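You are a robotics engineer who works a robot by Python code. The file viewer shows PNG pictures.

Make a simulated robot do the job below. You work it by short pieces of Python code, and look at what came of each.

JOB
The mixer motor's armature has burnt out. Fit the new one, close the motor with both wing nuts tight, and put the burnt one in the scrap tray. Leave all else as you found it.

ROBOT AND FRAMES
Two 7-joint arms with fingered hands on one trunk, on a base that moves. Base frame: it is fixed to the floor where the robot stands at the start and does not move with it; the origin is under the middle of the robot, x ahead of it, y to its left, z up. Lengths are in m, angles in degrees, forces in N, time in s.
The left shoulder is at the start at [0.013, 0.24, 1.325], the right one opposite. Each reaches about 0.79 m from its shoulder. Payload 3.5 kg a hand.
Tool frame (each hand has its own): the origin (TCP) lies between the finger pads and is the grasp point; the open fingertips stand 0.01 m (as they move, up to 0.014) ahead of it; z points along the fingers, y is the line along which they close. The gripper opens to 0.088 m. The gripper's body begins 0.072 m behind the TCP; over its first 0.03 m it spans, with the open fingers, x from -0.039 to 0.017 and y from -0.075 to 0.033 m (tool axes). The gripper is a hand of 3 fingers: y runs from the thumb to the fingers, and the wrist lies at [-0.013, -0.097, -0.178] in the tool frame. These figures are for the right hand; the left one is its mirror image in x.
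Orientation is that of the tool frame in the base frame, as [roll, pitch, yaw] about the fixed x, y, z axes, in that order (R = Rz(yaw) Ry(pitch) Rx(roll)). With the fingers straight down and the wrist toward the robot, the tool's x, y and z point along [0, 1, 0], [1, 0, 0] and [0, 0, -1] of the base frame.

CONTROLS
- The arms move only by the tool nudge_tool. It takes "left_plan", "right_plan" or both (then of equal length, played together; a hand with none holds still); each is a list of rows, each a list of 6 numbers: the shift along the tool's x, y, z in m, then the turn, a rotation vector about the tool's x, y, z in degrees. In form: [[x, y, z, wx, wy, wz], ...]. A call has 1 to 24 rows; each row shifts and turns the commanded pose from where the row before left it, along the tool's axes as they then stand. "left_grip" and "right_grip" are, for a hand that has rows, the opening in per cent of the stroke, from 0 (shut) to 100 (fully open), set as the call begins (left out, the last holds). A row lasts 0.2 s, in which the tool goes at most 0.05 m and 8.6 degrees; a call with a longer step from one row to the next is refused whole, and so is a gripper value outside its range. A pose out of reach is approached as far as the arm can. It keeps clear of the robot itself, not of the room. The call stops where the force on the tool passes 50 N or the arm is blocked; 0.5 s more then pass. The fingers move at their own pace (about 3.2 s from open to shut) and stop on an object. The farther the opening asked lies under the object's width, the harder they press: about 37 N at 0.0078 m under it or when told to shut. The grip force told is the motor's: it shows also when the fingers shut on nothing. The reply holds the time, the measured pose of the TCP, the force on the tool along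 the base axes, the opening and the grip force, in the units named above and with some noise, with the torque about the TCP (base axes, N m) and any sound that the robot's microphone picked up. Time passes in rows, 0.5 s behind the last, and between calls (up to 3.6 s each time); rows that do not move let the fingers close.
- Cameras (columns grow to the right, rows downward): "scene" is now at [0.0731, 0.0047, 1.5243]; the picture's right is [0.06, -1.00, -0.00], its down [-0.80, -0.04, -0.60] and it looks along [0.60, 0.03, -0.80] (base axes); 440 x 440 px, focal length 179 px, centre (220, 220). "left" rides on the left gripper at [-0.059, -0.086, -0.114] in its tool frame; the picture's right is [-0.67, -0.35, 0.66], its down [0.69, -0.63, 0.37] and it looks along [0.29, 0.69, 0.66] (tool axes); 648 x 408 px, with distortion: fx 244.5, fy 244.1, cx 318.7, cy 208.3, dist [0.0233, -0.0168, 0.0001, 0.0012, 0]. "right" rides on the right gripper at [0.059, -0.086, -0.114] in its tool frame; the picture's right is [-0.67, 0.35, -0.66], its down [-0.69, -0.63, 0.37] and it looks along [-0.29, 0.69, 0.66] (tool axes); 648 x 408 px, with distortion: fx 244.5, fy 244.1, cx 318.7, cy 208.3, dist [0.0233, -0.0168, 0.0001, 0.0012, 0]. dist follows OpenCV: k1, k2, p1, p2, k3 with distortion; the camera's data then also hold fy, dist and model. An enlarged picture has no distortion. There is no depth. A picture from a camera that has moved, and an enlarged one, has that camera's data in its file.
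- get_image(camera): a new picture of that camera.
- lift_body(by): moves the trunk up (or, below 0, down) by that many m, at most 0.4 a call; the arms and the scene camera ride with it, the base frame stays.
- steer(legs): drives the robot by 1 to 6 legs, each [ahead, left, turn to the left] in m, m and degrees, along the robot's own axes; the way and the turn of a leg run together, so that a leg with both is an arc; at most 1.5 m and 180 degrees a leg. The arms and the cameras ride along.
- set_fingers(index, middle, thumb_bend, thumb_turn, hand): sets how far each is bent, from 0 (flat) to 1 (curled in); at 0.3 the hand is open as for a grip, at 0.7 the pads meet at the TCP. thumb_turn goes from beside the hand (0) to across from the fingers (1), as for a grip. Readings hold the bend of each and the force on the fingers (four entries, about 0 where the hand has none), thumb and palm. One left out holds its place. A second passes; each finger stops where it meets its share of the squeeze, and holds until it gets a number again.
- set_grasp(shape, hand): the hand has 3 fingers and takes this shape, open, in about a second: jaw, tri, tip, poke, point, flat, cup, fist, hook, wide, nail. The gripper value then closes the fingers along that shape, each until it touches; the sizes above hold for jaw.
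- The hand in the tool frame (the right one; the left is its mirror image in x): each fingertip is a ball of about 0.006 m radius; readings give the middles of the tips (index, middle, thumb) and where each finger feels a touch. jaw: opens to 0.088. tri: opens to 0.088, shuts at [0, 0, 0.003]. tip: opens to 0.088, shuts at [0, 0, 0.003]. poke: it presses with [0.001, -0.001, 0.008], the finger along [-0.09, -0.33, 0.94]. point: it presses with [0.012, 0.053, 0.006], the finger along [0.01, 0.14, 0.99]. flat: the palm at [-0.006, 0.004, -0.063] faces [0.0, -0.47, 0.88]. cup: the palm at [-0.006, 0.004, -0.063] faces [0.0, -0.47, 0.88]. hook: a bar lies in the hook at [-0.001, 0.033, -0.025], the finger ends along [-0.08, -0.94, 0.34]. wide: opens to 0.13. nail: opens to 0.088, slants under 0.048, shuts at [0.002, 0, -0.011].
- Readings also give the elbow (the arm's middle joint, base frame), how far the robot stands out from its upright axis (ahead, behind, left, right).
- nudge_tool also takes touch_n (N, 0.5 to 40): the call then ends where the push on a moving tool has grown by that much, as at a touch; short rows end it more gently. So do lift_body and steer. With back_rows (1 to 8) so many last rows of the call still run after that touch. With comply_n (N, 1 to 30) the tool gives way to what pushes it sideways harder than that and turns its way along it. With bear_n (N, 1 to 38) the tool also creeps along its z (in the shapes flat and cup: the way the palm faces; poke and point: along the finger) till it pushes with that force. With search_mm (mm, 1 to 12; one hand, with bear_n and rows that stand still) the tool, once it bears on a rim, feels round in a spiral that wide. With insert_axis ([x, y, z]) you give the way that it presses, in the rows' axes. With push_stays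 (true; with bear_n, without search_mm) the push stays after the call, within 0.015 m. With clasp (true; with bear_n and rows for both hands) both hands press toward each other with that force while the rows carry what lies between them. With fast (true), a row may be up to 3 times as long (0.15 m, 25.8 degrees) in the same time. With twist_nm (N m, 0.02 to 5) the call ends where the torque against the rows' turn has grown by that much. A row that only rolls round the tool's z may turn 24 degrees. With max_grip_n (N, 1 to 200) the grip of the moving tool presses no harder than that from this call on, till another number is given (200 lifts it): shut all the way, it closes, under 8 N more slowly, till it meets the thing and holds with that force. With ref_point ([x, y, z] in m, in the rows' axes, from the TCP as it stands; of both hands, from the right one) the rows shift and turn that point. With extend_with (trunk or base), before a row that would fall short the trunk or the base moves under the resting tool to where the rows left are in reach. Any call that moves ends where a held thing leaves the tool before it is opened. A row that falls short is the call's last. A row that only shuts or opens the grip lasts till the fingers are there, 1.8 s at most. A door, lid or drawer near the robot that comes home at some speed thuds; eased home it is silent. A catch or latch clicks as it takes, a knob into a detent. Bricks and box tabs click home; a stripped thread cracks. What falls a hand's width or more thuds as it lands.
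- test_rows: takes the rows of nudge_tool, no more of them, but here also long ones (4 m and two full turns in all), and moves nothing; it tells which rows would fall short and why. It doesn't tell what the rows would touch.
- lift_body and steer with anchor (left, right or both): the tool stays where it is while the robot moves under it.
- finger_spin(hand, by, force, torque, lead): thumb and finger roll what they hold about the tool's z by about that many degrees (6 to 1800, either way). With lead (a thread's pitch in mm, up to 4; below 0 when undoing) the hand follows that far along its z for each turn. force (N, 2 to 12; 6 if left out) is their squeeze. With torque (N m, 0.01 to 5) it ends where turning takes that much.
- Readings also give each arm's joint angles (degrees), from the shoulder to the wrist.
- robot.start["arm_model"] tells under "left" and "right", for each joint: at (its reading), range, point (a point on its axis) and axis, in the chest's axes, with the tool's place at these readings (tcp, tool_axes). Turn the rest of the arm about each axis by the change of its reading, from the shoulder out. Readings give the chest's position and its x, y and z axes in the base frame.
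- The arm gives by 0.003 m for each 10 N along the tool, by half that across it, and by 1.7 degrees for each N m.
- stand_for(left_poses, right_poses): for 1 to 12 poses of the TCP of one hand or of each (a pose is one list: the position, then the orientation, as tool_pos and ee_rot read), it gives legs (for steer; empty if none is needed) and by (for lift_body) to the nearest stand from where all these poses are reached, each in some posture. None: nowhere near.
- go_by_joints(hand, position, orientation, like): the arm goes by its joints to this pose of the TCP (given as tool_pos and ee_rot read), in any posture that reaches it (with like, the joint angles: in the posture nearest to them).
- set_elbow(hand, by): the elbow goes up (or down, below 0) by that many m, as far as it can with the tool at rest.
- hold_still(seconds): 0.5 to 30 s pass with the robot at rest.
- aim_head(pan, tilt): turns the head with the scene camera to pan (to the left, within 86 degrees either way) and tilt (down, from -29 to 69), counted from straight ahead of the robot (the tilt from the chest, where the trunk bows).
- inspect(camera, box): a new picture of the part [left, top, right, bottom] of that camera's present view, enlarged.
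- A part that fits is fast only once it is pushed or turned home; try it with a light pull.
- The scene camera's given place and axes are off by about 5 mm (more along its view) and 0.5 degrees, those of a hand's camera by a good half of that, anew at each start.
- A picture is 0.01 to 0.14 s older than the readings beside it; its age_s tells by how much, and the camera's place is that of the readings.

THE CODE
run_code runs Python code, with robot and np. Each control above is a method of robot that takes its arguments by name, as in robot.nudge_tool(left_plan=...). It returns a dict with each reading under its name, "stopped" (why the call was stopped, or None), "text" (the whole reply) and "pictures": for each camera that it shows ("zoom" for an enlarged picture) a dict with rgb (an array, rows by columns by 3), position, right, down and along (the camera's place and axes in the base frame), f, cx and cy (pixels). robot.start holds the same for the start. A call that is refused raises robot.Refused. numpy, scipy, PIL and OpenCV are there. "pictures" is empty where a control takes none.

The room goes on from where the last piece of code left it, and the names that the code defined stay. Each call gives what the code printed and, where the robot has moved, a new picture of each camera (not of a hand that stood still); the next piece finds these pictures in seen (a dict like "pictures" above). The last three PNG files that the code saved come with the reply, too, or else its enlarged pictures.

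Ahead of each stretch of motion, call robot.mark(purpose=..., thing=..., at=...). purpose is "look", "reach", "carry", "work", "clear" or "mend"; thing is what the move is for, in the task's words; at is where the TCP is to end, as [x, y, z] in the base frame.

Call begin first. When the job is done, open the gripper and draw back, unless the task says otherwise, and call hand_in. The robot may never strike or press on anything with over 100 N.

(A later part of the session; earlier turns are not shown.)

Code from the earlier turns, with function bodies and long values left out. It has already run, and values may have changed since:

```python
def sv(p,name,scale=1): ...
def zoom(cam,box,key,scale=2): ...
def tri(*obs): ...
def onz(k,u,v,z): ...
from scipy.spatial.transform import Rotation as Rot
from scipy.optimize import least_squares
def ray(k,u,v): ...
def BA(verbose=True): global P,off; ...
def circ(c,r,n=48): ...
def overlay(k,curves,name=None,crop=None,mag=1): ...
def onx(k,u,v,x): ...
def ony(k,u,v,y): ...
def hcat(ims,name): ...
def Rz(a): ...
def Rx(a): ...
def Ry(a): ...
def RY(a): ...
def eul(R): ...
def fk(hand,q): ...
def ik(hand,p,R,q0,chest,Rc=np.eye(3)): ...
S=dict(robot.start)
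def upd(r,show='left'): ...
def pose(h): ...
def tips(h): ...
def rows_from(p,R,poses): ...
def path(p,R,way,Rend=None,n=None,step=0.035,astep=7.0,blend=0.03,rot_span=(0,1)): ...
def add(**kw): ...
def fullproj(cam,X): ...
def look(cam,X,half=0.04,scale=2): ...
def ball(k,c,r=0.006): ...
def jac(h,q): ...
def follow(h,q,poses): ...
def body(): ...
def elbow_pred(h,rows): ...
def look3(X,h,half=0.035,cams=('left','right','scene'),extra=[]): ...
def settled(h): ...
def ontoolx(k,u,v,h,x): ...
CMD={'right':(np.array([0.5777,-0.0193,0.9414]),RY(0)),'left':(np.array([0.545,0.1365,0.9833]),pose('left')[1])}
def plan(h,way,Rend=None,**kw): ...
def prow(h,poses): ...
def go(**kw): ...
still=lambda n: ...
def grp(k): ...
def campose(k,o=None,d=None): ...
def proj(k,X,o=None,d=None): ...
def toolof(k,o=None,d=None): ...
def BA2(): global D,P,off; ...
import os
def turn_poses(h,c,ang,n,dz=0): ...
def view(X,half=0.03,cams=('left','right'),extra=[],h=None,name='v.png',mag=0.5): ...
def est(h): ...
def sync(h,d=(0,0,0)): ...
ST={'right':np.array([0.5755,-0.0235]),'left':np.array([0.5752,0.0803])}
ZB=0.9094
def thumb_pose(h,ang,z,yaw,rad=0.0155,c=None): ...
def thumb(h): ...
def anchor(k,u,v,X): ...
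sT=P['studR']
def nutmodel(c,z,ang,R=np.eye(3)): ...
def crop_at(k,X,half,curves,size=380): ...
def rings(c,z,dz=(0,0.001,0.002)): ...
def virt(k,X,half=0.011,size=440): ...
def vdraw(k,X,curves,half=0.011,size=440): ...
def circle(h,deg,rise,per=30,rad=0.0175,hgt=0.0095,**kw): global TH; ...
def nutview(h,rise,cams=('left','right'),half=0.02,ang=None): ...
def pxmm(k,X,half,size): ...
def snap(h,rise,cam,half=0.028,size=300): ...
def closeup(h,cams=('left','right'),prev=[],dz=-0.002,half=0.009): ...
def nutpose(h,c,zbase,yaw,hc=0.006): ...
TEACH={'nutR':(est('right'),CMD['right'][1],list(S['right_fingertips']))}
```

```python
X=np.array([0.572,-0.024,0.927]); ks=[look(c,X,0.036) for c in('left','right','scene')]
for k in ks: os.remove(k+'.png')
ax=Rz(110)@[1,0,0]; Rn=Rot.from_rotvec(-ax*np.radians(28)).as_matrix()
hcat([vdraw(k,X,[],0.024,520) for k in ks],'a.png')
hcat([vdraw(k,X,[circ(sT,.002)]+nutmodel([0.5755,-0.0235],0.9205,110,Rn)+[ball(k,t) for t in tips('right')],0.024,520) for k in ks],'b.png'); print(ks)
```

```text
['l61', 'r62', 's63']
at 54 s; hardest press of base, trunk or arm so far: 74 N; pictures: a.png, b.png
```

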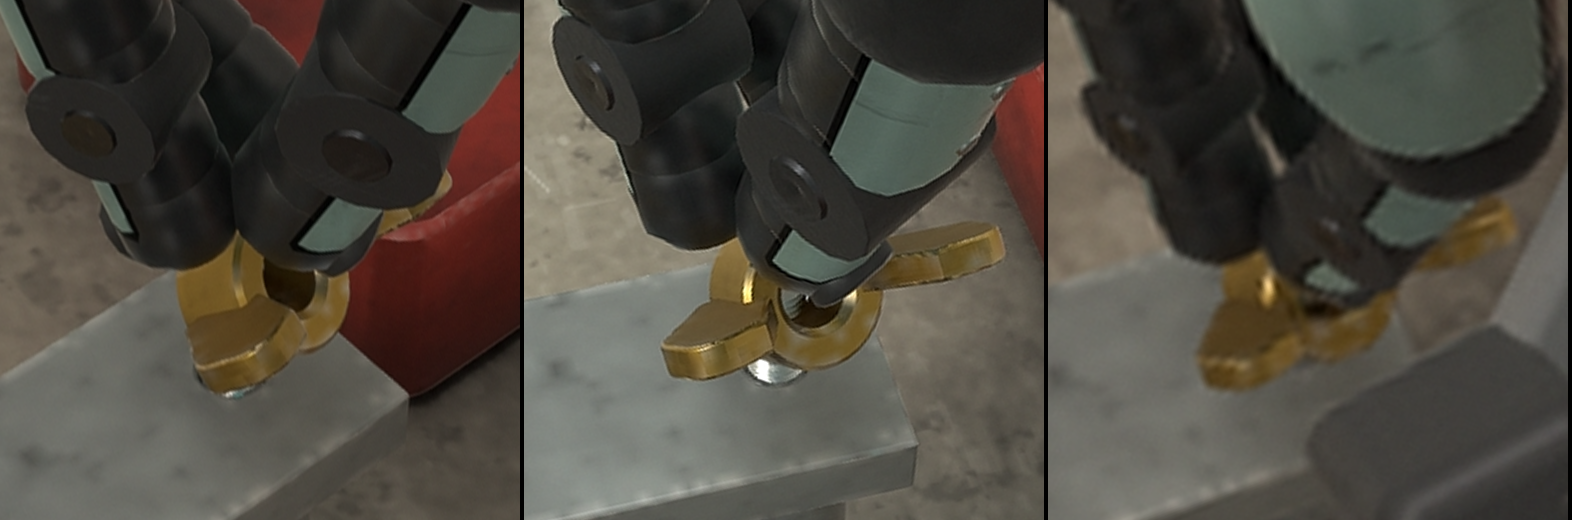

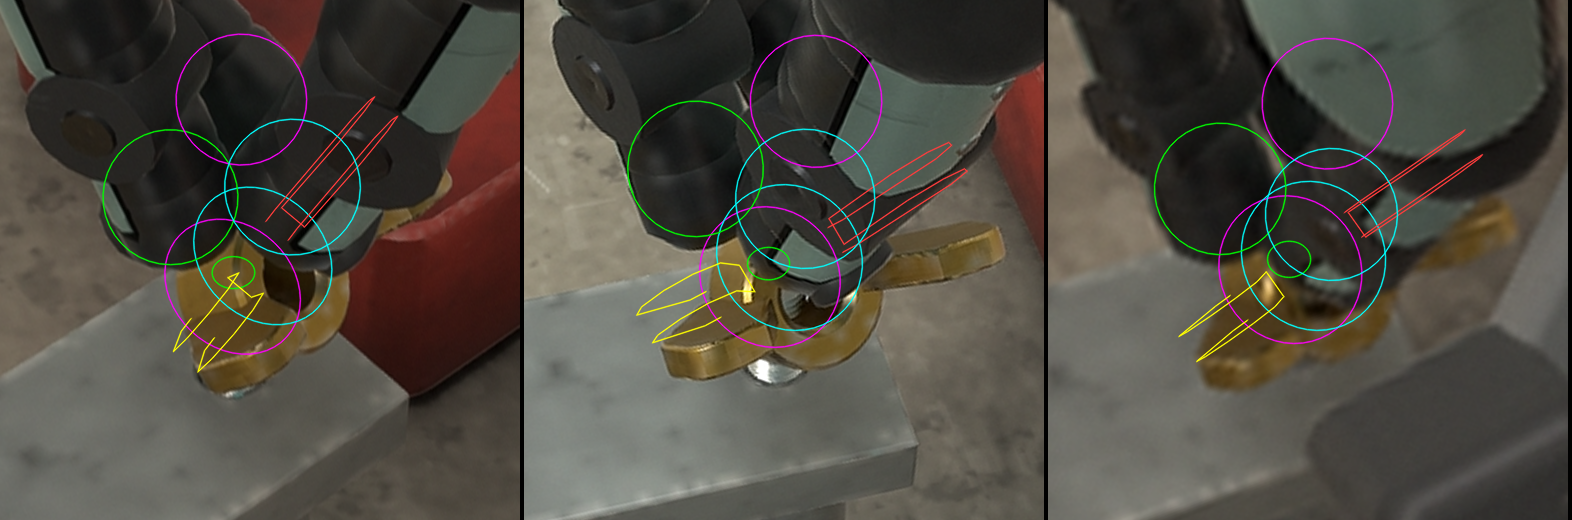

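```python
prs={k:virt(k,X,0.024,520)[1] for k in ks}
# nut frame: x along the wings (toward the left wing), y toward the robot (v), z up the bore
obs=[('l61',[0,0,.0085],(293,289)),('r62',[0,0,.0085],(813-524,297)),
     ('r62',[.0166,-.0014,.0115],(662-524,345)),('r62',[.0166,.0014,.0115],(666-524,374)),('r62',[-.0145,-.0014,.0172],(1000-524,228)),('r62',[-.0145,.0014,.0172],(1004-524,258)),
     ('l61',[.0166,-.0014,.0115],(191,357)),('l61',[.0166,.0014,.0115],(199,381)),('l61',[-.0145,.0014,.0172],(452,184)),
     ('s63',[.0166,-.0014,.0115],(1198-1048,356)),('s63',[-.0145,.0014,.0172],(1516-1048,228))]
def nutR(x): return Rot.from_euler('ZXY',x[3:6],degrees=True).as_matrix()
def f(x): return np.concatenate([prs[k](x[:3]+nutR(x)@np.array(q))-uv+(x[6:8] if k[0]=='s' else 0) for k,q,uv in obs]+[x[6:8]/5])
s=least_squares(f,[0.5755,-0.0235,0.9205,110,-55,0,0,0],x_scale=[1e-3]*3+[1]*5); print(s.x,s.fun.round())
Rn=nutR(s.x); on=s.x[:3]
hcat([vdraw(k,X,[circ(sT,.002)]+nutmodel(on,on[2],0,Rn),0.024,420) for k in ks],'b.png')
print('hub centre',on+Rn@[0,0,.0042],'left wing',on+Rn@[.012,0,.011],'right wing',on+Rn@[-.012,0,.011],'axis',Rn[:,2])
```

```text
[  0.5755  -0.0258   0.9164  98.9361 -39.3091  -3.173   -2.4239  -2.5459] [  5.  -6.   8.  -2.  -2.  -9.   4.  -8. -11.  -1.  -6.  -2.   0.  10.
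  11.  11.  -2.   4.  -1.  -7.   1.   7.  -0.  -1.]
hub centre [ 0.5729 -0.0265  0.9197] left wing [ 0.5664 -0.0157  0.9254] right wing [ 0.571  -0.0393  0.9244] axis [-0.6163 -0.1529  0.7726]
at 54 s; hardest press of base, trunk or arm so far: 74 N; pictures: b.png
```

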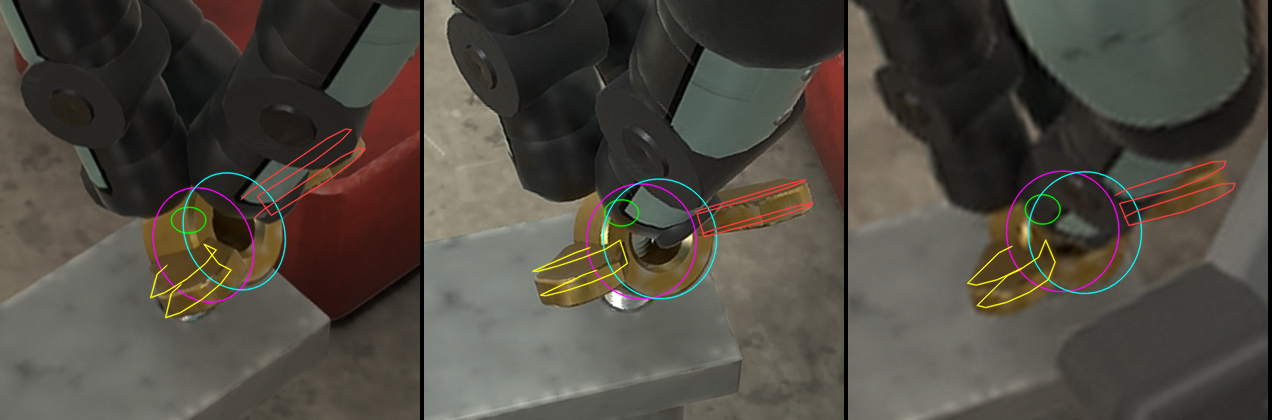

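```python
WING=np.array([[0.007,0.002],[0.0088,0.002],[0.0165,0.0112],[0.0168,0.014],[0.0155,0.017],[0.0130,0.018],[0.0095,0.0165],[0.005,0.0085]])
def wing(s,side): return np.c_[s*WING[:,0],side*np.full(len(WING),.0014),WING[:,1]]
def dpoly(c,q):
    a,b=c[:-1],c[1:]; t=np.clip(((q-a)*(b-a)).sum(1)/((b-a)**2).sum(1),0,1); return np.linalg.norm(a+t[:,None]*(b-a)-q,axis=1).min()
top=circ([0,0,.0081],.0068); bot=circ([0,0,.0004],.007)
ob=[('l61',top,[(237,262),(240,295),(349,295),(335,338),(305,352)]),('l61',bot,[(178,290),(180,275),(187,330)]),
 ('r62',top,[(226,290),(359,305),(326,358),(286,369),(256,358)]),('r62',bot,[(186,285),(191,262),(211,240)]),
 ('r62',wing(1,-1),[(188,300),(138,345),(175,348),(211,341),(246,318)]),('r62',wing(1,1),[(143,375),(175,380),(220,366)]),('r62',wing(-1,-1),[(411,225),(476,228),(415,250)]),('r62',wing(-1,1),[(480,258),(420,280)]),
 ('l61',wing(1,-1),[(191,357),(215,366),(260,343),(292,312),(195,320)]),('l61',wing(1,1),[(205,388),(240,388),(303,345)]),('l61',wing(-1,1),[(452,184),(425,213)])]
def f(x): return np.array([dpoly(prs[k](x[:3]+c@nutR(x).T),np.array(q)) for k,c,qs in ob for q in qs])
best=min((least_squares(f,[0.5765,-0.0235,z,105,t,0],x_scale=[1e-3]*3+[3]*3,loss='soft_l1',f_scale=3) for z in(.918,.921) for t in(-45,-60)),key=lambda s:s.cost); s=best; print(s.x,np.abs(s.fun).mean())
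Rn=nutR(s.x); on=s.x[:3]
hcat([vdraw(k,X,[circ(sT,.002)]+nutmodel(on,on[2],0,Rn),0.024,420) for k in ks],'b.png')
print('hub centre',on+Rn@[0,0,.0042],'left wing',on+Rn@[.012,0,.011],'right wing',on+Rn@[-.012,0,.011],'axis',Rn[:,2])
```

```text
[  0.5761  -0.0244   0.9182 100.2969 -48.8607  -6.9339] 3.644364600255586
hub centre [ 0.5731 -0.0255  0.921 ] left wing [ 0.565  -0.0157  0.9264] right wing [ 0.5715 -0.0387  0.9245] axis [-0.714  -0.2524  0.6531]
at 54 s; hardest press of base, trunk or arm so far: 74 N; pictures: b.png
```

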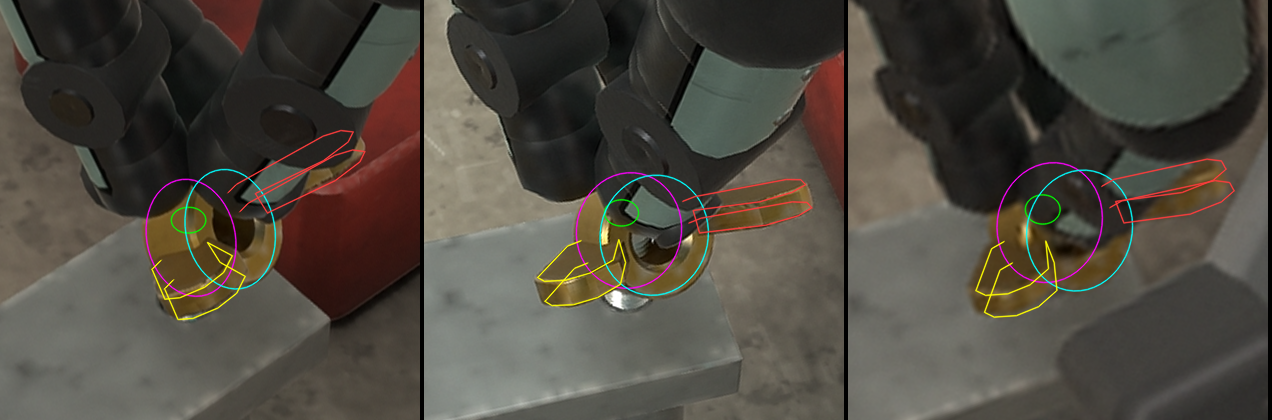

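```python
robot.mark(purpose='mend',thing='right wing nut',at=[0.590,-0.018,0.932])
CMD['right']=(est('right'),RY(20))
r=go(right_plan=[[0,0,-0.004,0,0,0]]*2,show=False)
r=upd(robot.set_grasp(shape='tip',hand='right'),'right')
TH=np.array([0,-0.0205,0.0025]); R=RY(20)
t0=np.array([0.5590,-0.0311,0.9292])
r=go(right_plan=plan('right',[t0-R@TH+[0,0,0.016]],R,n=3)+still(3),right_grip=30)
print(tips('right'))
ks=[look(c,X,0.05) for c in('left','right')]
for k in ks: os.remove(k+'.png')
hcat([vdraw(k,X+[0,0,.005],[ball(k,t) for t in tips('right')],0.035,500) for k in ks],'v.png')
```

```text
t 56.0 stopped: None
  right {'tool_pos': [0.5742, -0.0216, 0.9488], 'ee_rot': [-179.9, 0.0, 109.9], 'force': [0.1, 0.1, 0.2], 'torque': [0.01, -0.03, -0.01], 'opening': 0.0773, 'grip_force': 0.0, 'finger forces': [0.0, 0.0, 0.0, 0.0, 0.0, 0.0], 'fingertips': [[0.0015, 0.0458, 0.0029], [-0.0072, -0.0046, -0.0383], [0.0003, -0.0477, 0.0026]]}
t 58.2 stopped: None
  right {'tool_pos': [0.5782, -0.0237, 0.9475], 'ee_rot': [-179.9, 0.0, 109.9], 'force': [0.3, 0.3, -0.1], 'torque': [-0.01, 0.01, 0.02], 'opening': 0.026, 'grip_force': 0.1, 'finger forces': [0.0, 0.1, 0.1, 0.0, 0.1, 0.1], 'fingertips': [[0.0001, 0.0178, 0.0031], [-0.0076, -0.0021, -0.0392], [-0.0007, -0.0201, 0.0021]]}
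  extra {'left_mean force': [-0.03, -0.22, 0.18], 'right_mean force': [-0.04, -0.18, -0.02], "right joints allow a turn about the tool's z of": [60.0, -270.0]}
  elbows [0.2706, -0.2375, 1.0633] [0.251, 0.3222, 1.0368] base [0.1484, 0.1095, 0.0] right edge y -0.311 chest [0.1208, 0.1083, 1.3231]
  cmd [ 0.5783 -0.0241  0.9477] [-180.    0.  110.] read-cmd mm [-0.1  0.4 -0.2] cam-cmd [-1.4  0.1 -0.6]
[[ 0.5949 -0.0175  0.9444]
 [ 0.5789 -0.0315  0.9867]
 [ 0.5595 -0.0312  0.9454]]
at 58 s; hardest press of base, trunk or arm so far: 74 N; pictures: scene, right, v.png
```

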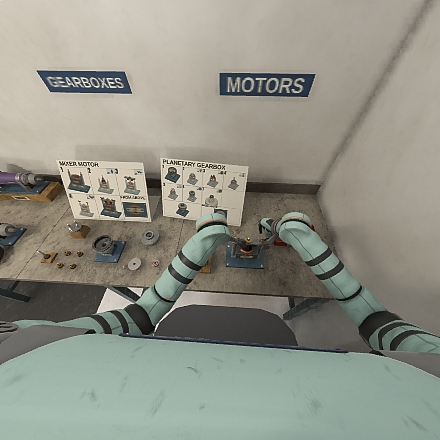

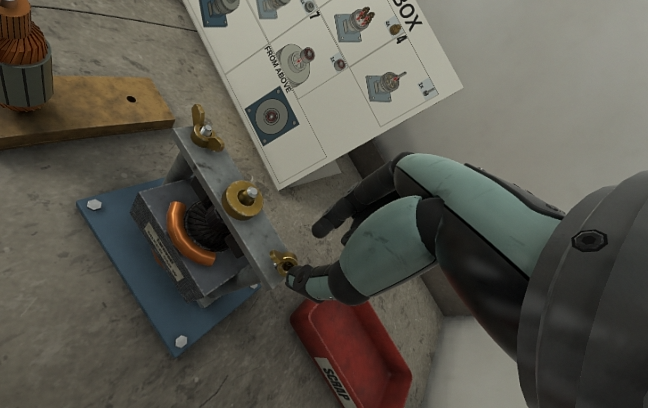

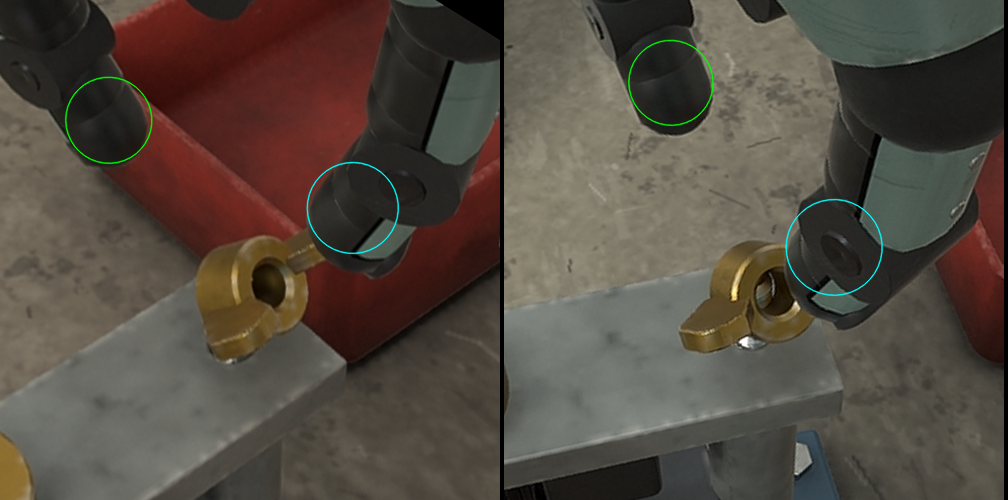

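```python
sync('right'); TH=np.array(S['right_fingertips'][2]); R=RY(20)
ud=np.array([-np.cos(np.radians(25)),-np.sin(np.radians(25)),0])
def tp(u,z): return np.array([*ST['right'],z])+u*ud-R@TH,R
ps=[tp(.0185,z) for z in(.941,.935,.9305)]+[tp(u,z) for u,z in[(.017,.9295),(.0145,.9295),(.012,.9295),(.010,.9298),(.008,.930),(.006,.9303)]]
r=go(right_plan=prow('right',ps),touch_n=6); thumb('right')
def pair(X,half=0.03,curves=[],cams=('left','right'),size=500,name='v.png'):
    ks=[look(c,X,half*1.45) for c in cams]
    for k in ks: os.remove(k+'.png')
    hcat([vdraw(k,X,curves,half,size) for k in ks],name); print(ks); return ks
ks=pair(X,0.028)
```

```text
t 60.3 stopped: None
  right {'tool_pos': [0.5896, -0.0177, 0.9341], 'ee_rot': [-179.8, 0.0, 109.9], 'force': [-0.6, -0.1, 0.3], 'torque': [0.01, -0.01, 0.02], 'opening': 0.0271, 'grip_force': 0.0, 'finger forces': [0.0, 0.0, 0.0, 0.1, 0.3, 0.0], 'fingertips': [[-0.0004, 0.0185, 0.0029], [-0.0064, -0.0025, -0.0388], [-0.0007, -0.0201, 0.0021]]}
  extra {"right joints allow a turn about the tool's z of": [60.0, -270.0]}
  elbows [0.2772, -0.232, 1.0606] [0.251, 0.3222, 1.0368] base [0.1484, 0.1095, 0.0] right edge y -0.305 chest [0.1208, 0.1084, 1.3231]
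  cmd [ 0.5887 -0.0185  0.9324] [-180.    0.  110.] read-cmd mm [0.9 0.8 1.7] cam-cmd [-0.3 -0.7 -0.5]
  thumb r 5.7 ang 205 height 21.6
['l66', 'r67']
at 60 s; hardest press of base, trunk or arm so far: 74 N; pictures: scene, right, v.png
```

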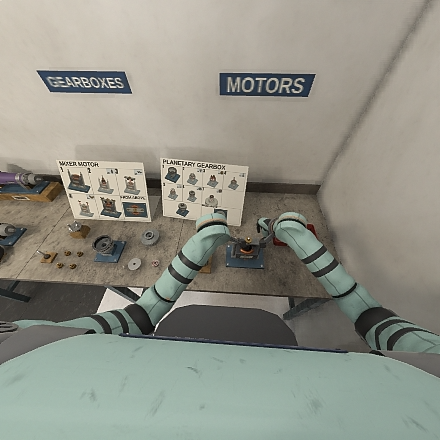

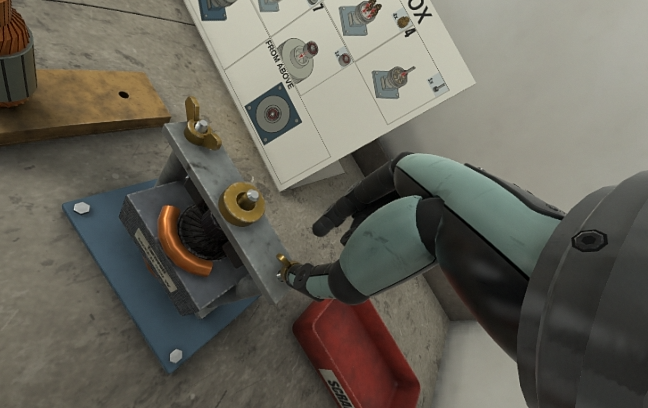

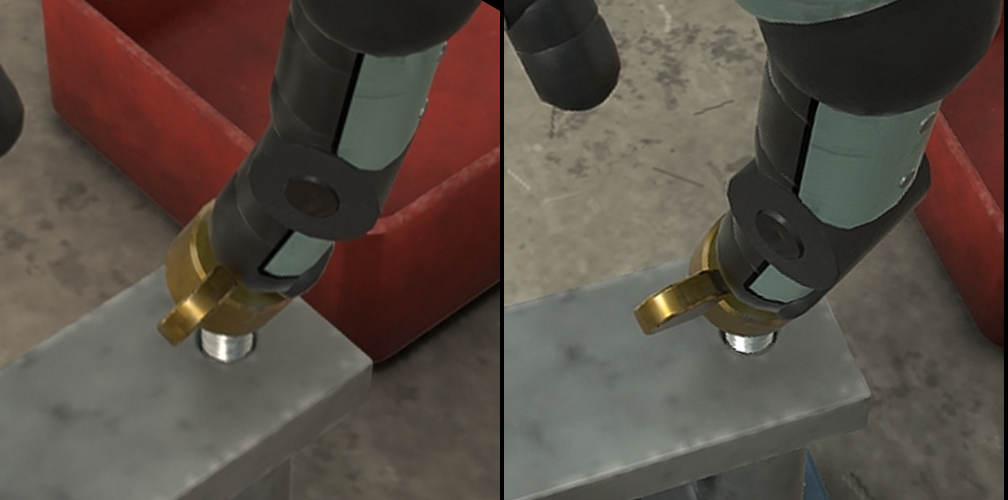

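```python
r=go(right_plan=prow('right',[tp(.0045,.9303),tp(.003,.9303),tp(.0018,.9303)]),touch_n=5); thumb('right')
ks=pair(X,0.028)
```

```text
t 61.4 stopped: None
  right {'tool_pos': [0.5937, -0.0167, 0.9335], 'ee_rot': [-179.9, 0.0, 109.9], 'force': [-0.2, 1.2, -0.1], 'torque': [0.02, -0.01, -0.04], 'opening': 0.0272, 'grip_force': 0.0, 'finger forces': [0.1, 0.1, 0.1, 0.0, 0.0, 0.0], 'fingertips': [[-0.0004, 0.0185, 0.0029], [-0.0064, -0.0025, -0.0388], [-0.0007, -0.0201, 0.0021]]}
  extra {"right joints allow a turn about the tool's z of": [60.0, -270.0]}
  elbows [0.2774, -0.234, 1.0627] [0.251, 0.3222, 1.0368] base [0.1484, 0.1095, 0.0] right edge y -0.303 chest [0.121, 0.1083, 1.3231]
  cmd [ 0.5925 -0.0167  0.9324] [-180.    0.  110.] read-cmd mm [1.2 0.  1.1] cam-cmd [0.7 0.1 1.2]
  thumb r 1.0 ang 222 height 22.1
['l68', 'r69']
at 61 s; hardest press of base, trunk or arm so far: 74 N; pictures: scene, right, v.png
```

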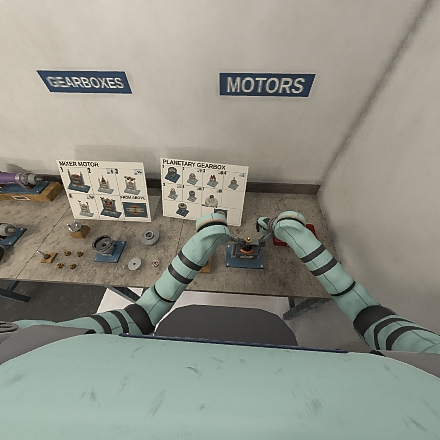

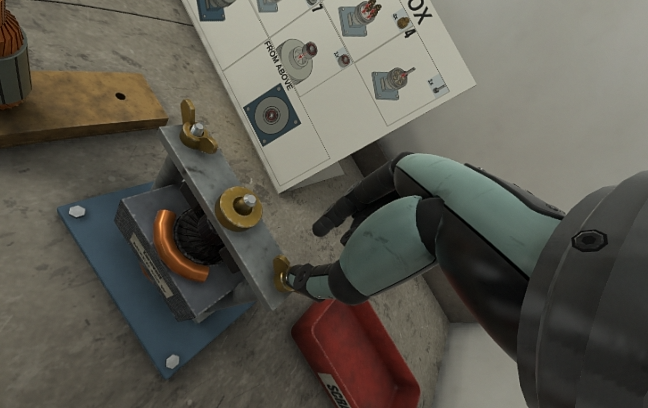

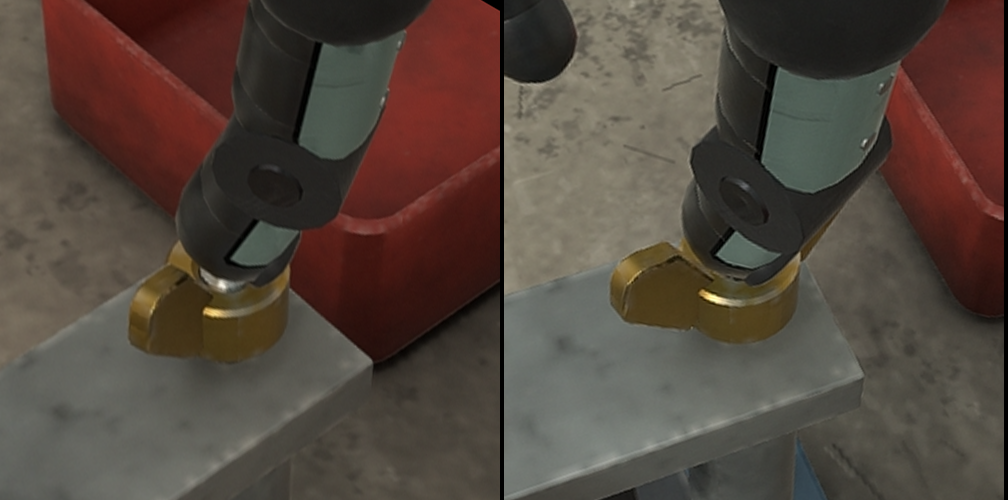

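```python
def wingpose(h,c,zbase,yaw,r_=0.0118,hc=0.0118):
    R=RY(yaw); sg=1 if h=='right' else -1
    return np.array([c[0],c[1],zbase+hc])-R@np.array([sg*r_,-0.001,0.0035]),R
sync('right'); p,R=wingpose('right',ST['right'],ZB+.0038,15)
robot.mark(purpose='reach',thing='right wing nut',at=[float(v) for v in p])
p0=CMD['right'][0]
r=go(right_plan=plan('right',[p0+RY(20)@[0,-0.014,0],p],R,n=6,blend=0.008),right_grip=20,touch_n=5)
X=np.array([0.5755,-0.026,0.924])
ks=pair(X,0.025,[circ(sT,.002)]+nutmodel(sT,ZB+.0038,105)+[ball('l68',t) for t in tips('right')[::2]][:0])
```

```text
t 63.1 stopped: None
  right {'tool_pos': [0.578, -0.0351, 0.9289], 'ee_rot': [-179.7, 0.0, 105.1], 'force': [0.2, 0.4, 0.3], 'torque': [0.02, -0.01, 0.0], 'opening': 0.0154, 'grip_force': 0.0, 'finger forces': [0.0, 0.0, 0.0, 0.0, 0.1, 0.0], 'fingertips': [[-0.0005, 0.0141, 0.0039], [-0.0064, -0.0025, -0.0388], [-0.0003, -0.0152, 0.003]]}
  extra {"right joints allow a turn about the tool's z of": [60.0, -280.0]}
  elbows [0.2557, -0.2367, 1.0588] [0.2554, 0.3184, 1.0395] base [0.1484, 0.1095, 0.0] right edge y -0.309 chest [0.1207, 0.1083, 1.3231]
  cmd [ 0.5795 -0.0346  0.9285] [-180.    0.  105.] read-cmd mm [-1.5 -0.5  0.4] cam-cmd [-1.5 -0.4 -0.2]
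['l70', 'r71']
at 63 s; hardest press of base, trunk or arm so far: 74 N; pictures: scene, right, v.png
```

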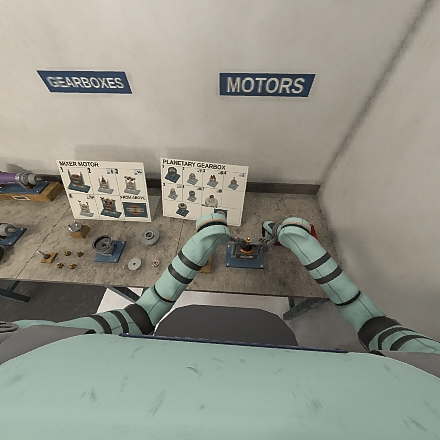

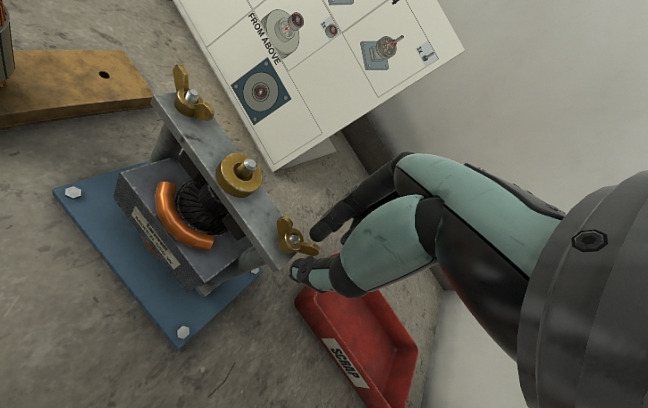

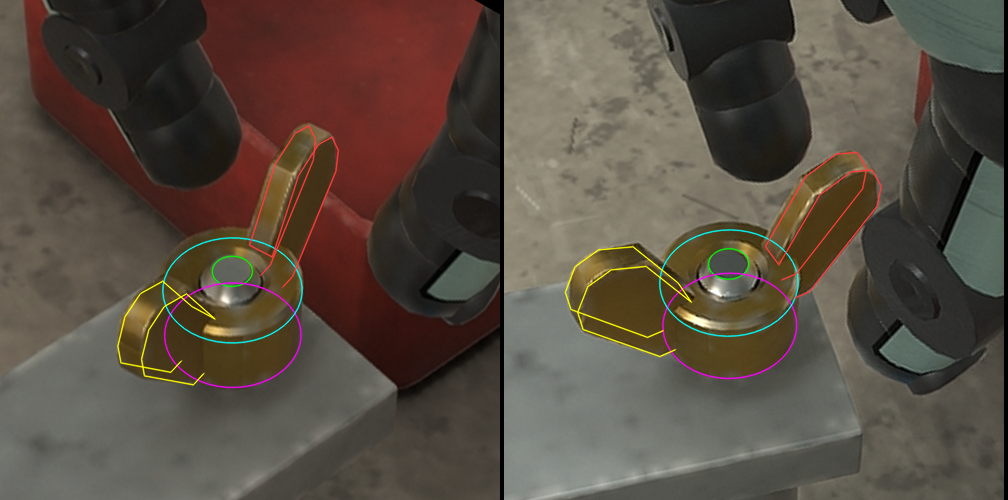

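```python
r=go(right_plan=[[0.0002,0.0008,0,0,0,0]]+still(4),right_grip=0,max_grip_n=5)
ks=pair(X,0.025,[circ(sT,.002)]+nutmodel(sT,ZB+.004,105))
```

```text
t 65.0 stopped: None
  right {'tool_pos': [0.5804, -0.0346, 0.9277], 'ee_rot': [-179.7, 0.0, 105.1], 'force': [3.5, -0.3, 0.9], 'torque': [0.02, -0.01, -0.03], 'opening': 0.0, 'grip_force': 5.1, 'finger forces': [9.6, 0.0, 0.0, 0.1, 5.8, 0.1], 'fingertips': [[0.0009, 0.0037, 0.004], [-0.0065, -0.0031, -0.0462], [0.0002, -0.0066, 0.0031]]}
  extra {'left_mean force': [-0.03, 0.32, 0.06], 'right_mean force': [2.21, 0.44, 0.65], 'right_touch': [[0.0007, 0.0008, 0.0042], None, [-0.0006, -0.0028, 0.0026]], "right joints allow a turn about the tool's z of": [60.0, -280.0]}
  elbows [0.2611, -0.2377, 1.058] [0.2552, 0.32, 1.0366] base [0.1485, 0.1095, 0.0] right edge y -0.308 chest [0.1233, 0.1077, 1.3235]
  cmd [ 0.5802 -0.0342  0.9285] [-180.    0.  105.] read-cmd mm [ 0.2 -0.4 -0.8] cam-cmd [-0.2 -0.5 -0.7]
['l72', 'r73']
at 65 s; hardest press of base, trunk or arm so far: 74 N; pictures: scene, right, v.png
```

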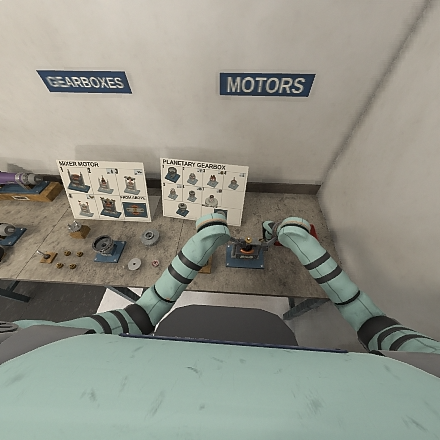

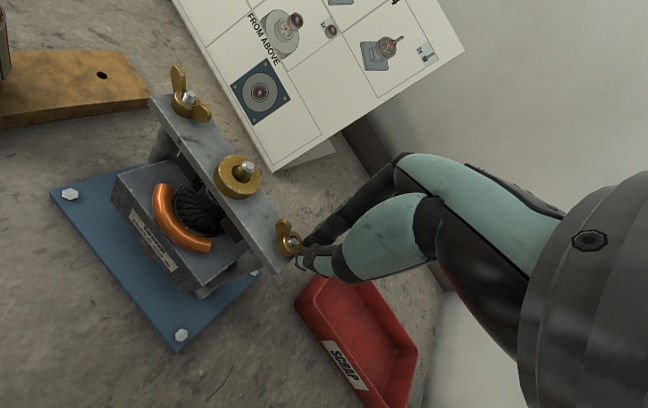

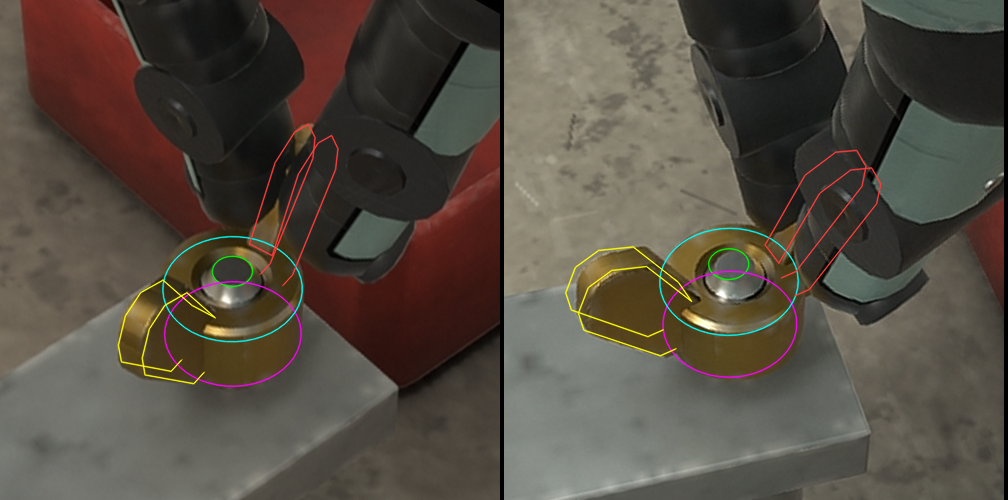

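```python
TEACH['nutR']=(est('right'),CMD['right'][1],list(S['right_fingertips']))
robot.mark(purpose='work',thing='right wing nut',at=[0.582,-0.033,0.930])
r=go(right_plan=prow('right',turn_poses('right',ST['right'],12,4,dz=0.002))+still(2),touch_n=4)
ks=pair(X,0.025,[circ(sT,.002)]+nutmodel(sT,ZB+.004,117))
```

```text
t 66.6 stopped: stopped in row 5 (right hand): the force on the tool changed by as much as was asked; the commanded pose now lies on the row's line, as far along as the tool got
  right {'tool_pos': [0.583, -0.0345, 0.9308], 'ee_rot': [-179.7, -0.2, 114.8], 'force': [1.2, -0.7, 0.5], 'torque': [0.01, 0.0, 0.02], 'opening': 0.0, 'grip_force': 5.3, 'finger forces': [6.5, 0.1, 0.0, 0.0, 5.9, 0.0], 'fingertips': [[0.0006, 0.0033, 0.003], [-0.007, -0.0016, -0.0475], [0.0006, -0.0087, 0.0027]]}
  extra {'right_touch': [[0.0021, -0.0012, 0.0045], None, [-0.0004, -0.0043, 0.0034]], "right joints allow a turn about the tool's z of": [70.0, -260.0], 'stopped in row 5 (right hand)': "the force on the tool changed by as much as was asked; the commanded pose now lies on the row's line, as far along as the tool got"}
  elbows [0.2695, -0.255, 1.0716] [0.2538, 0.3221, 1.0396] base [0.1484, 0.1095, 0.0] right edge y -0.329 chest [0.1213, 0.1075, 1.3238]
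  cmd [ 0.583  -0.0345  0.9308] [-179.7   -0.2  114.8] read-cmd mm [0. 0. 0.] cam-cmd [-1.3  1.3 -0.9]
['l74', 'r75']
at 67 s; hardest press of base, trunk or arm so far: 74 N; pictures: scene, right, v.png
```

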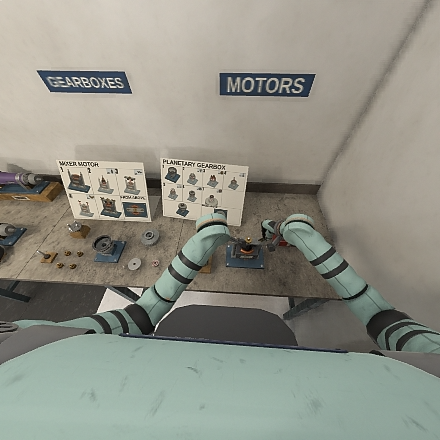

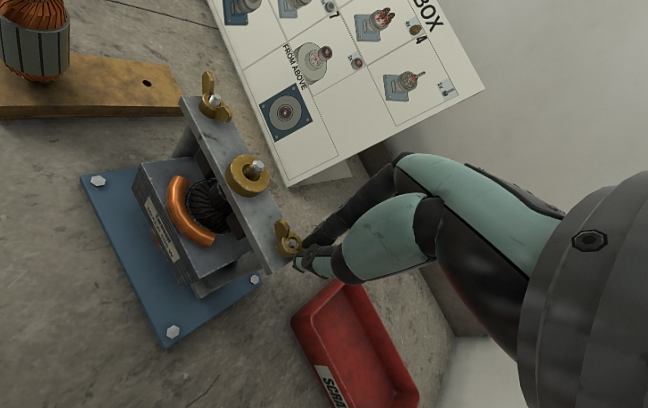

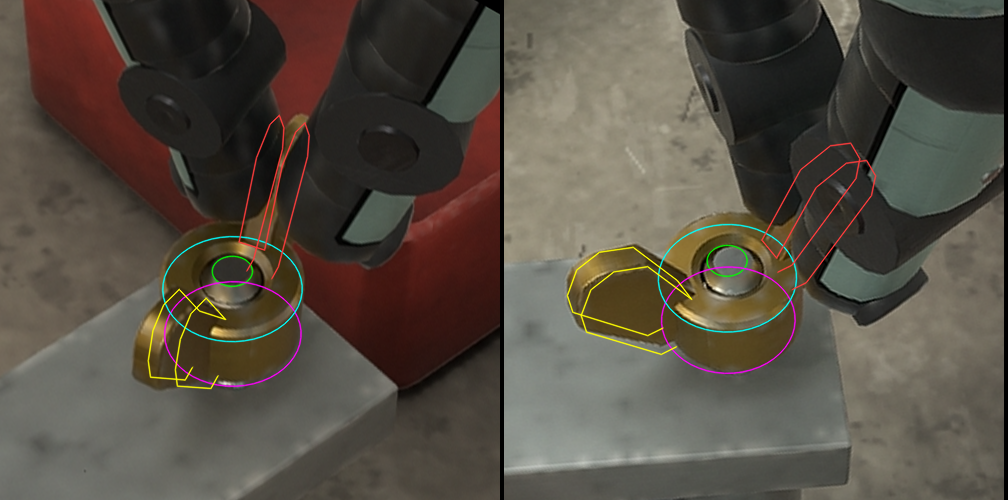

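```python
robot.mark(purpose='carry',thing='right wing nut',at=[0.49,-0.06,0.779])
r=go(right_plan=[[0,0,-0.00125,0,0,0]]*4,touch_n=4)
ks=pair(X+[0,0,.004],0.025,[circ(sT,.002)]+nutmodel(sT,ZB+.0098,112))
```

```text
t 67.9 stopped: None
  right {'tool_pos': [0.581, -0.0336, 0.9338], 'ee_rot': [-179.6, -0.2, 114.8], 'force': [0.6, 0.3, -0.4], 'torque': [0.01, 0.0, 0.04], 'opening': 0.0, 'grip_force': 4.8, 'finger forces': [7.2, 0.1, 0.0, 0.0, 6.6, 0.1], 'fingertips': [[0.0018, 0.0035, 0.0036], [-0.007, -0.0016, -0.0475], [0.0004, -0.008, 0.0028]]}
  extra {'right_touch': [[0.0014, -0.0007, 0.0036], None, [0.0002, -0.0038, 0.003]], "right joints allow a turn about the tool's z of": [70.0, -270.0]}
  elbows [0.2723, -0.2529, 1.0705] [0.2538, 0.3221, 1.0396] base [0.1484, 0.1095, 0.0] right edge y -0.329 chest [0.1213, 0.1073, 1.3238]
  cmd [ 0.583  -0.0345  0.9358] [-179.7   -0.2  114.8] read-cmd mm [-2.   0.9 -2. ] cam-cmd [-0.9  2.  -3.2]
['l76', 'r77']
at 68 s; hardest press of base, trunk or arm so far: 74 N; pictures: scene, right, v.png
```

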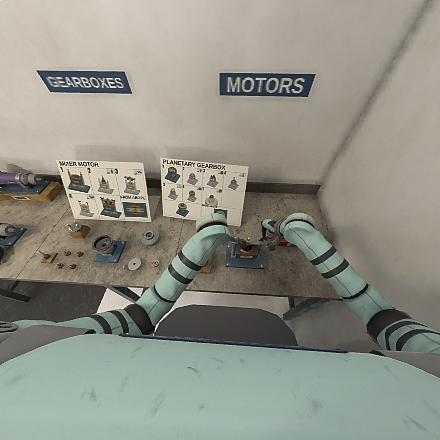

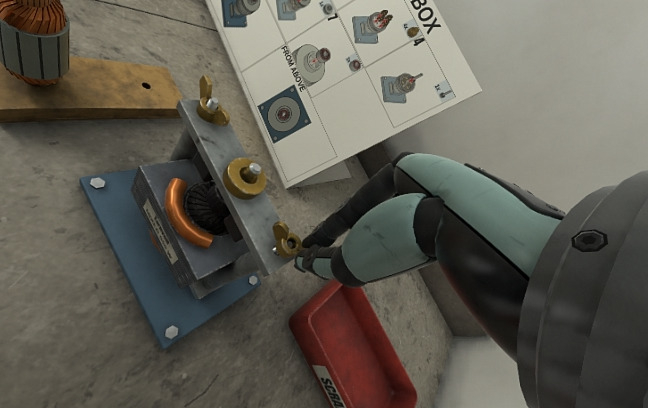

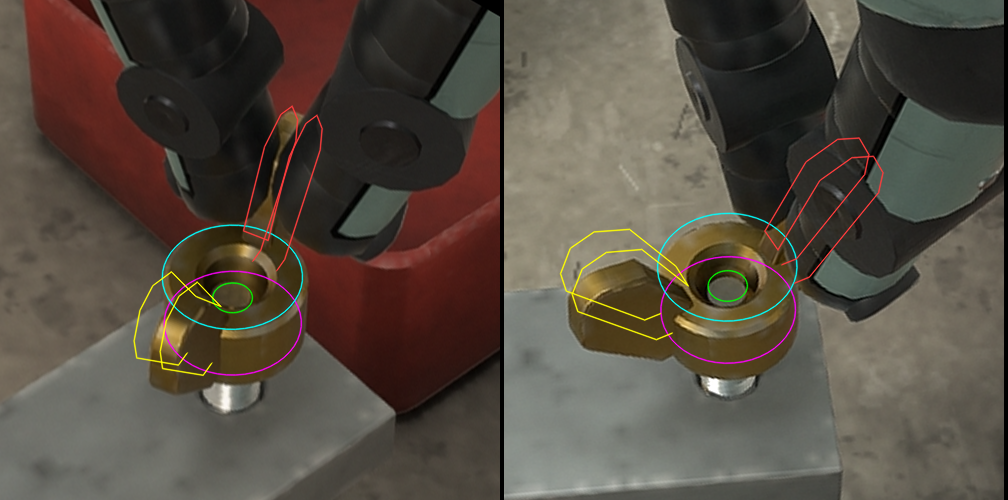

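```python
r=go(right_plan=[[0,0,-0.002,0,0,0]]*4+[[0,0,-0.003,0,0,0]]*2,touch_n=4)
ks=pair(X+[0,0,.014],0.028,[circ(sT,.002)]+nutmodel(sT,ZB+.022,115))
```

```text
t 69.6 stopped: None
  right {'tool_pos': [0.5819, -0.0345, 0.9472], 'ee_rot': [-179.6, -0.2, 114.8], 'force': [-0.8, 0.3, -0.5], 'torque': [0.0, 0.0, -0.01], 'opening': 0.0, 'grip_force': 5.2, 'finger forces': [7.0, 0.0, 0.0, 0.1, 7.0, 0.0], 'fingertips': [[0.0018, 0.0035, 0.0036], [-0.007, -0.0016, -0.0475], [-0.0011, -0.0078, 0.0025]]}
  extra {'right_touch': [[0.001, -0.001, 0.0027], None, [0.0003, -0.0039, 0.0027]], "right joints allow a turn about the tool's z of": [70.0, -270.0]}
  elbows [0.275, -0.2545, 1.0743] [0.2538, 0.3221, 1.0396] base [0.1484, 0.1095, 0.0] right edge y -0.331 chest [0.1212, 0.1073, 1.3238]
  cmd [ 0.5831 -0.0345  0.9498] [-179.7   -0.2  114.8] read-cmd mm [-1.2  0.  -2.6] cam-cmd [-1.2  0.7 -0.8]
['l78', 'r79']
at 70 s; hardest press of base, trunk or arm so far: 74 N; pictures: scene, right, v.png
```

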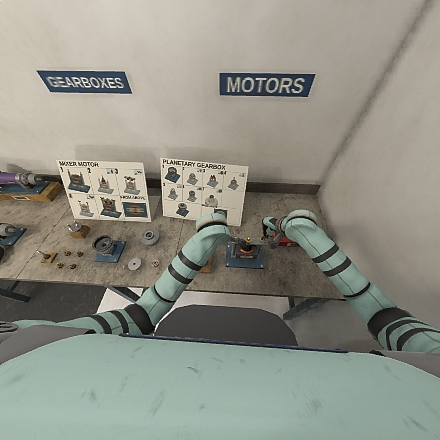

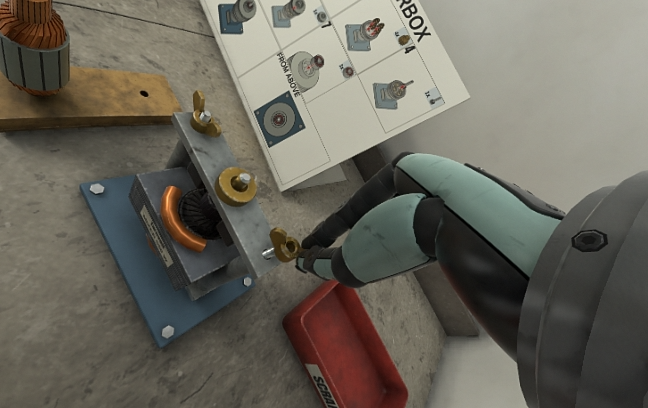

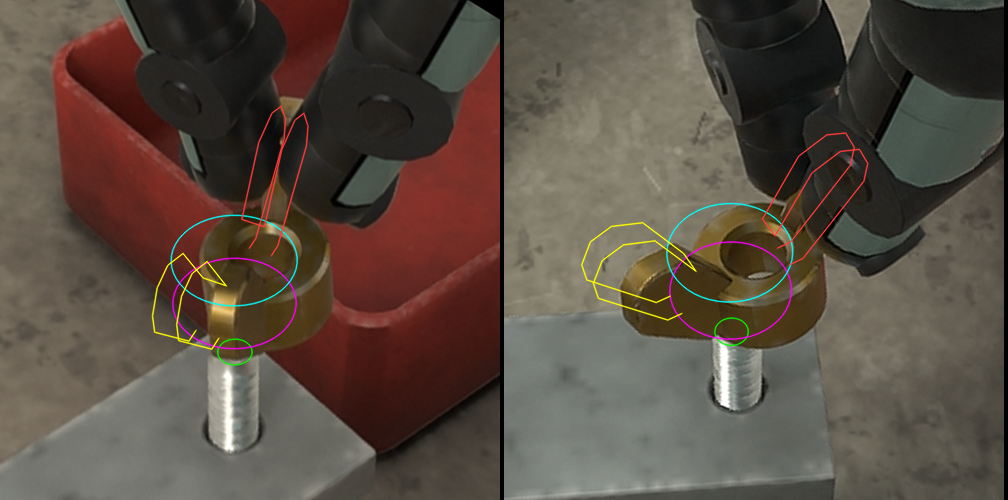

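```python
r=go(right_plan=[[0,0,-0.001,0,0,0]]*2,right_grip=0,max_grip_n=3)
ks=pair(X+[0,0,.016],0.028,cams=('right',),size=400)
sync('right')
rp=plan('right',[[0.565,-0.098,0.95],[0.56,-0.10,0.792]],RY(0),step=0.025,rot_span=(0,0.5)); print(len(rp),elbow_pred('right',rp)[0][:,1])
```

```text
t 70.5 stopped: None
  right {'tool_pos': [0.5817, -0.0337, 0.949], 'ee_rot': [-179.6, -0.2, 114.8], 'force': [-0.3, -0.9, 0.5], 'torque': [-0.02, 0.02, 0.04], 'opening': 0.0, 'grip_force': 3.1, 'finger forces': [5.0, 0.0, 0.0, 0.1, 5.0, 0.0], 'fingertips': [[0.0009, 0.0042, 0.0041], [-0.0066, -0.0029, -0.0462], [-0.0011, -0.0078, 0.0025]]}
  extra {'right_touch': [[0.001, 0.0, 0.0035], None, [-0.0001, -0.0026, 0.0031]], "right joints allow a turn about the tool's z of": [70.0, -270.0]}
  elbows [0.275, -0.2545, 1.0743] [0.2538, 0.3221, 1.0396] base [0.1484, 0.1095, 0.0] right edge y -0.331 chest [0.1212, 0.1073, 1.3238]
  cmd [ 0.5831 -0.0345  0.9518] [-179.7   -0.2  114.8] read-cmd mm [-1.4  0.8 -2.8] cam-cmd [-2.3  1.  -2.7]
['r80']
12 [-0.2565 -0.2608 -0.2668 -0.2698 -0.2614 -0.2477 -0.2468 -0.2449 -0.2421
 -0.2385 -0.2358 -0.2344]
at 70 s; hardest press of base, trunk or arm so far: 74 N; pictures: scene, v.png
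```

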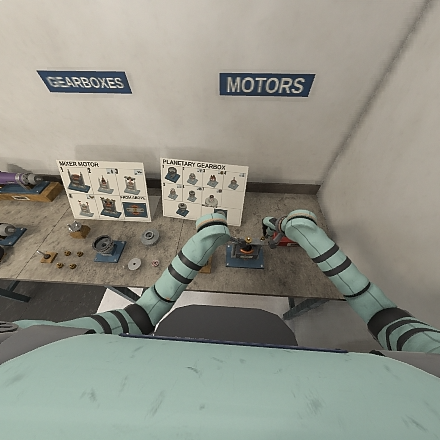

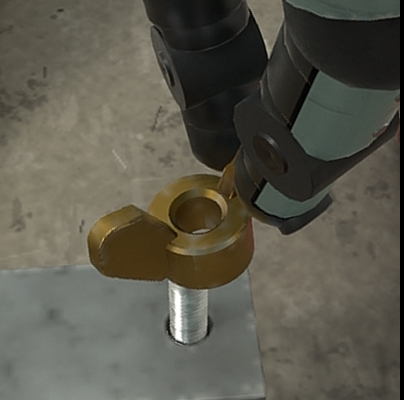

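```python
robot.mark(purpose='carry',thing='right wing nut',at=[0.56,-0.098,0.779])
rp=plan('right',[[0.567,-0.094,0.95],[0.56,-0.098,0.788]],RY(0),n=13,rot_span=(0,0.36)); print(elbow_pred('right',rp)[0][:,1].min())
r=go(right_plan=rp)
p=est('right'); ZT=0.763
Xn=p+[-0.002,0.012,-0.0155]
ks=pair(Xn+[0,0,.008],0.028,nutmodel(Xn,Xn[2],95),cams=('right','scene'))
```

```text
-0.2592763354020203
t 73.5 stopped: None
  right {'tool_pos': [0.5608, -0.0995, 0.7876], 'ee_rot': [-179.9, 0.2, 90.3], 'force': [0.0, -0.8, 0.0], 'torque': [-0.01, -0.01, 0.0], 'opening': 0.0, 'grip_force': 3.1, 'finger forces': [4.7, 0.1, 0.0, 0.0, 4.7, 0.0], 'fingertips': [[0.0011, 0.0026, 0.0032], [-0.0066, -0.0023, -0.045], [-0.0001, -0.0079, 0.0025]]}
  extra {'right_touch': [[0.0014, -0.0002, 0.0032], None, [-0.001, -0.0037, 0.003]], "right joints allow a turn about the tool's z of": [60.0, -50.0]}
  elbows [0.2151, -0.2378, 1.047] [0.2534, 0.3236, 1.0388] base [0.1484, 0.1095, 0.0] right edge y -0.31 chest [0.1208, 0.1073, 1.3238]
  cmd [ 0.56  -0.098  0.788] [180.   0.  90.] read-cmd mm [ 0.8 -1.5 -0.4] cam-cmd [-0.7  0.   0.4]
['r81', 's82']
at 73 s; hardest press of base, trunk or arm so far: 74 N; pictures: scene, right, v.png
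```

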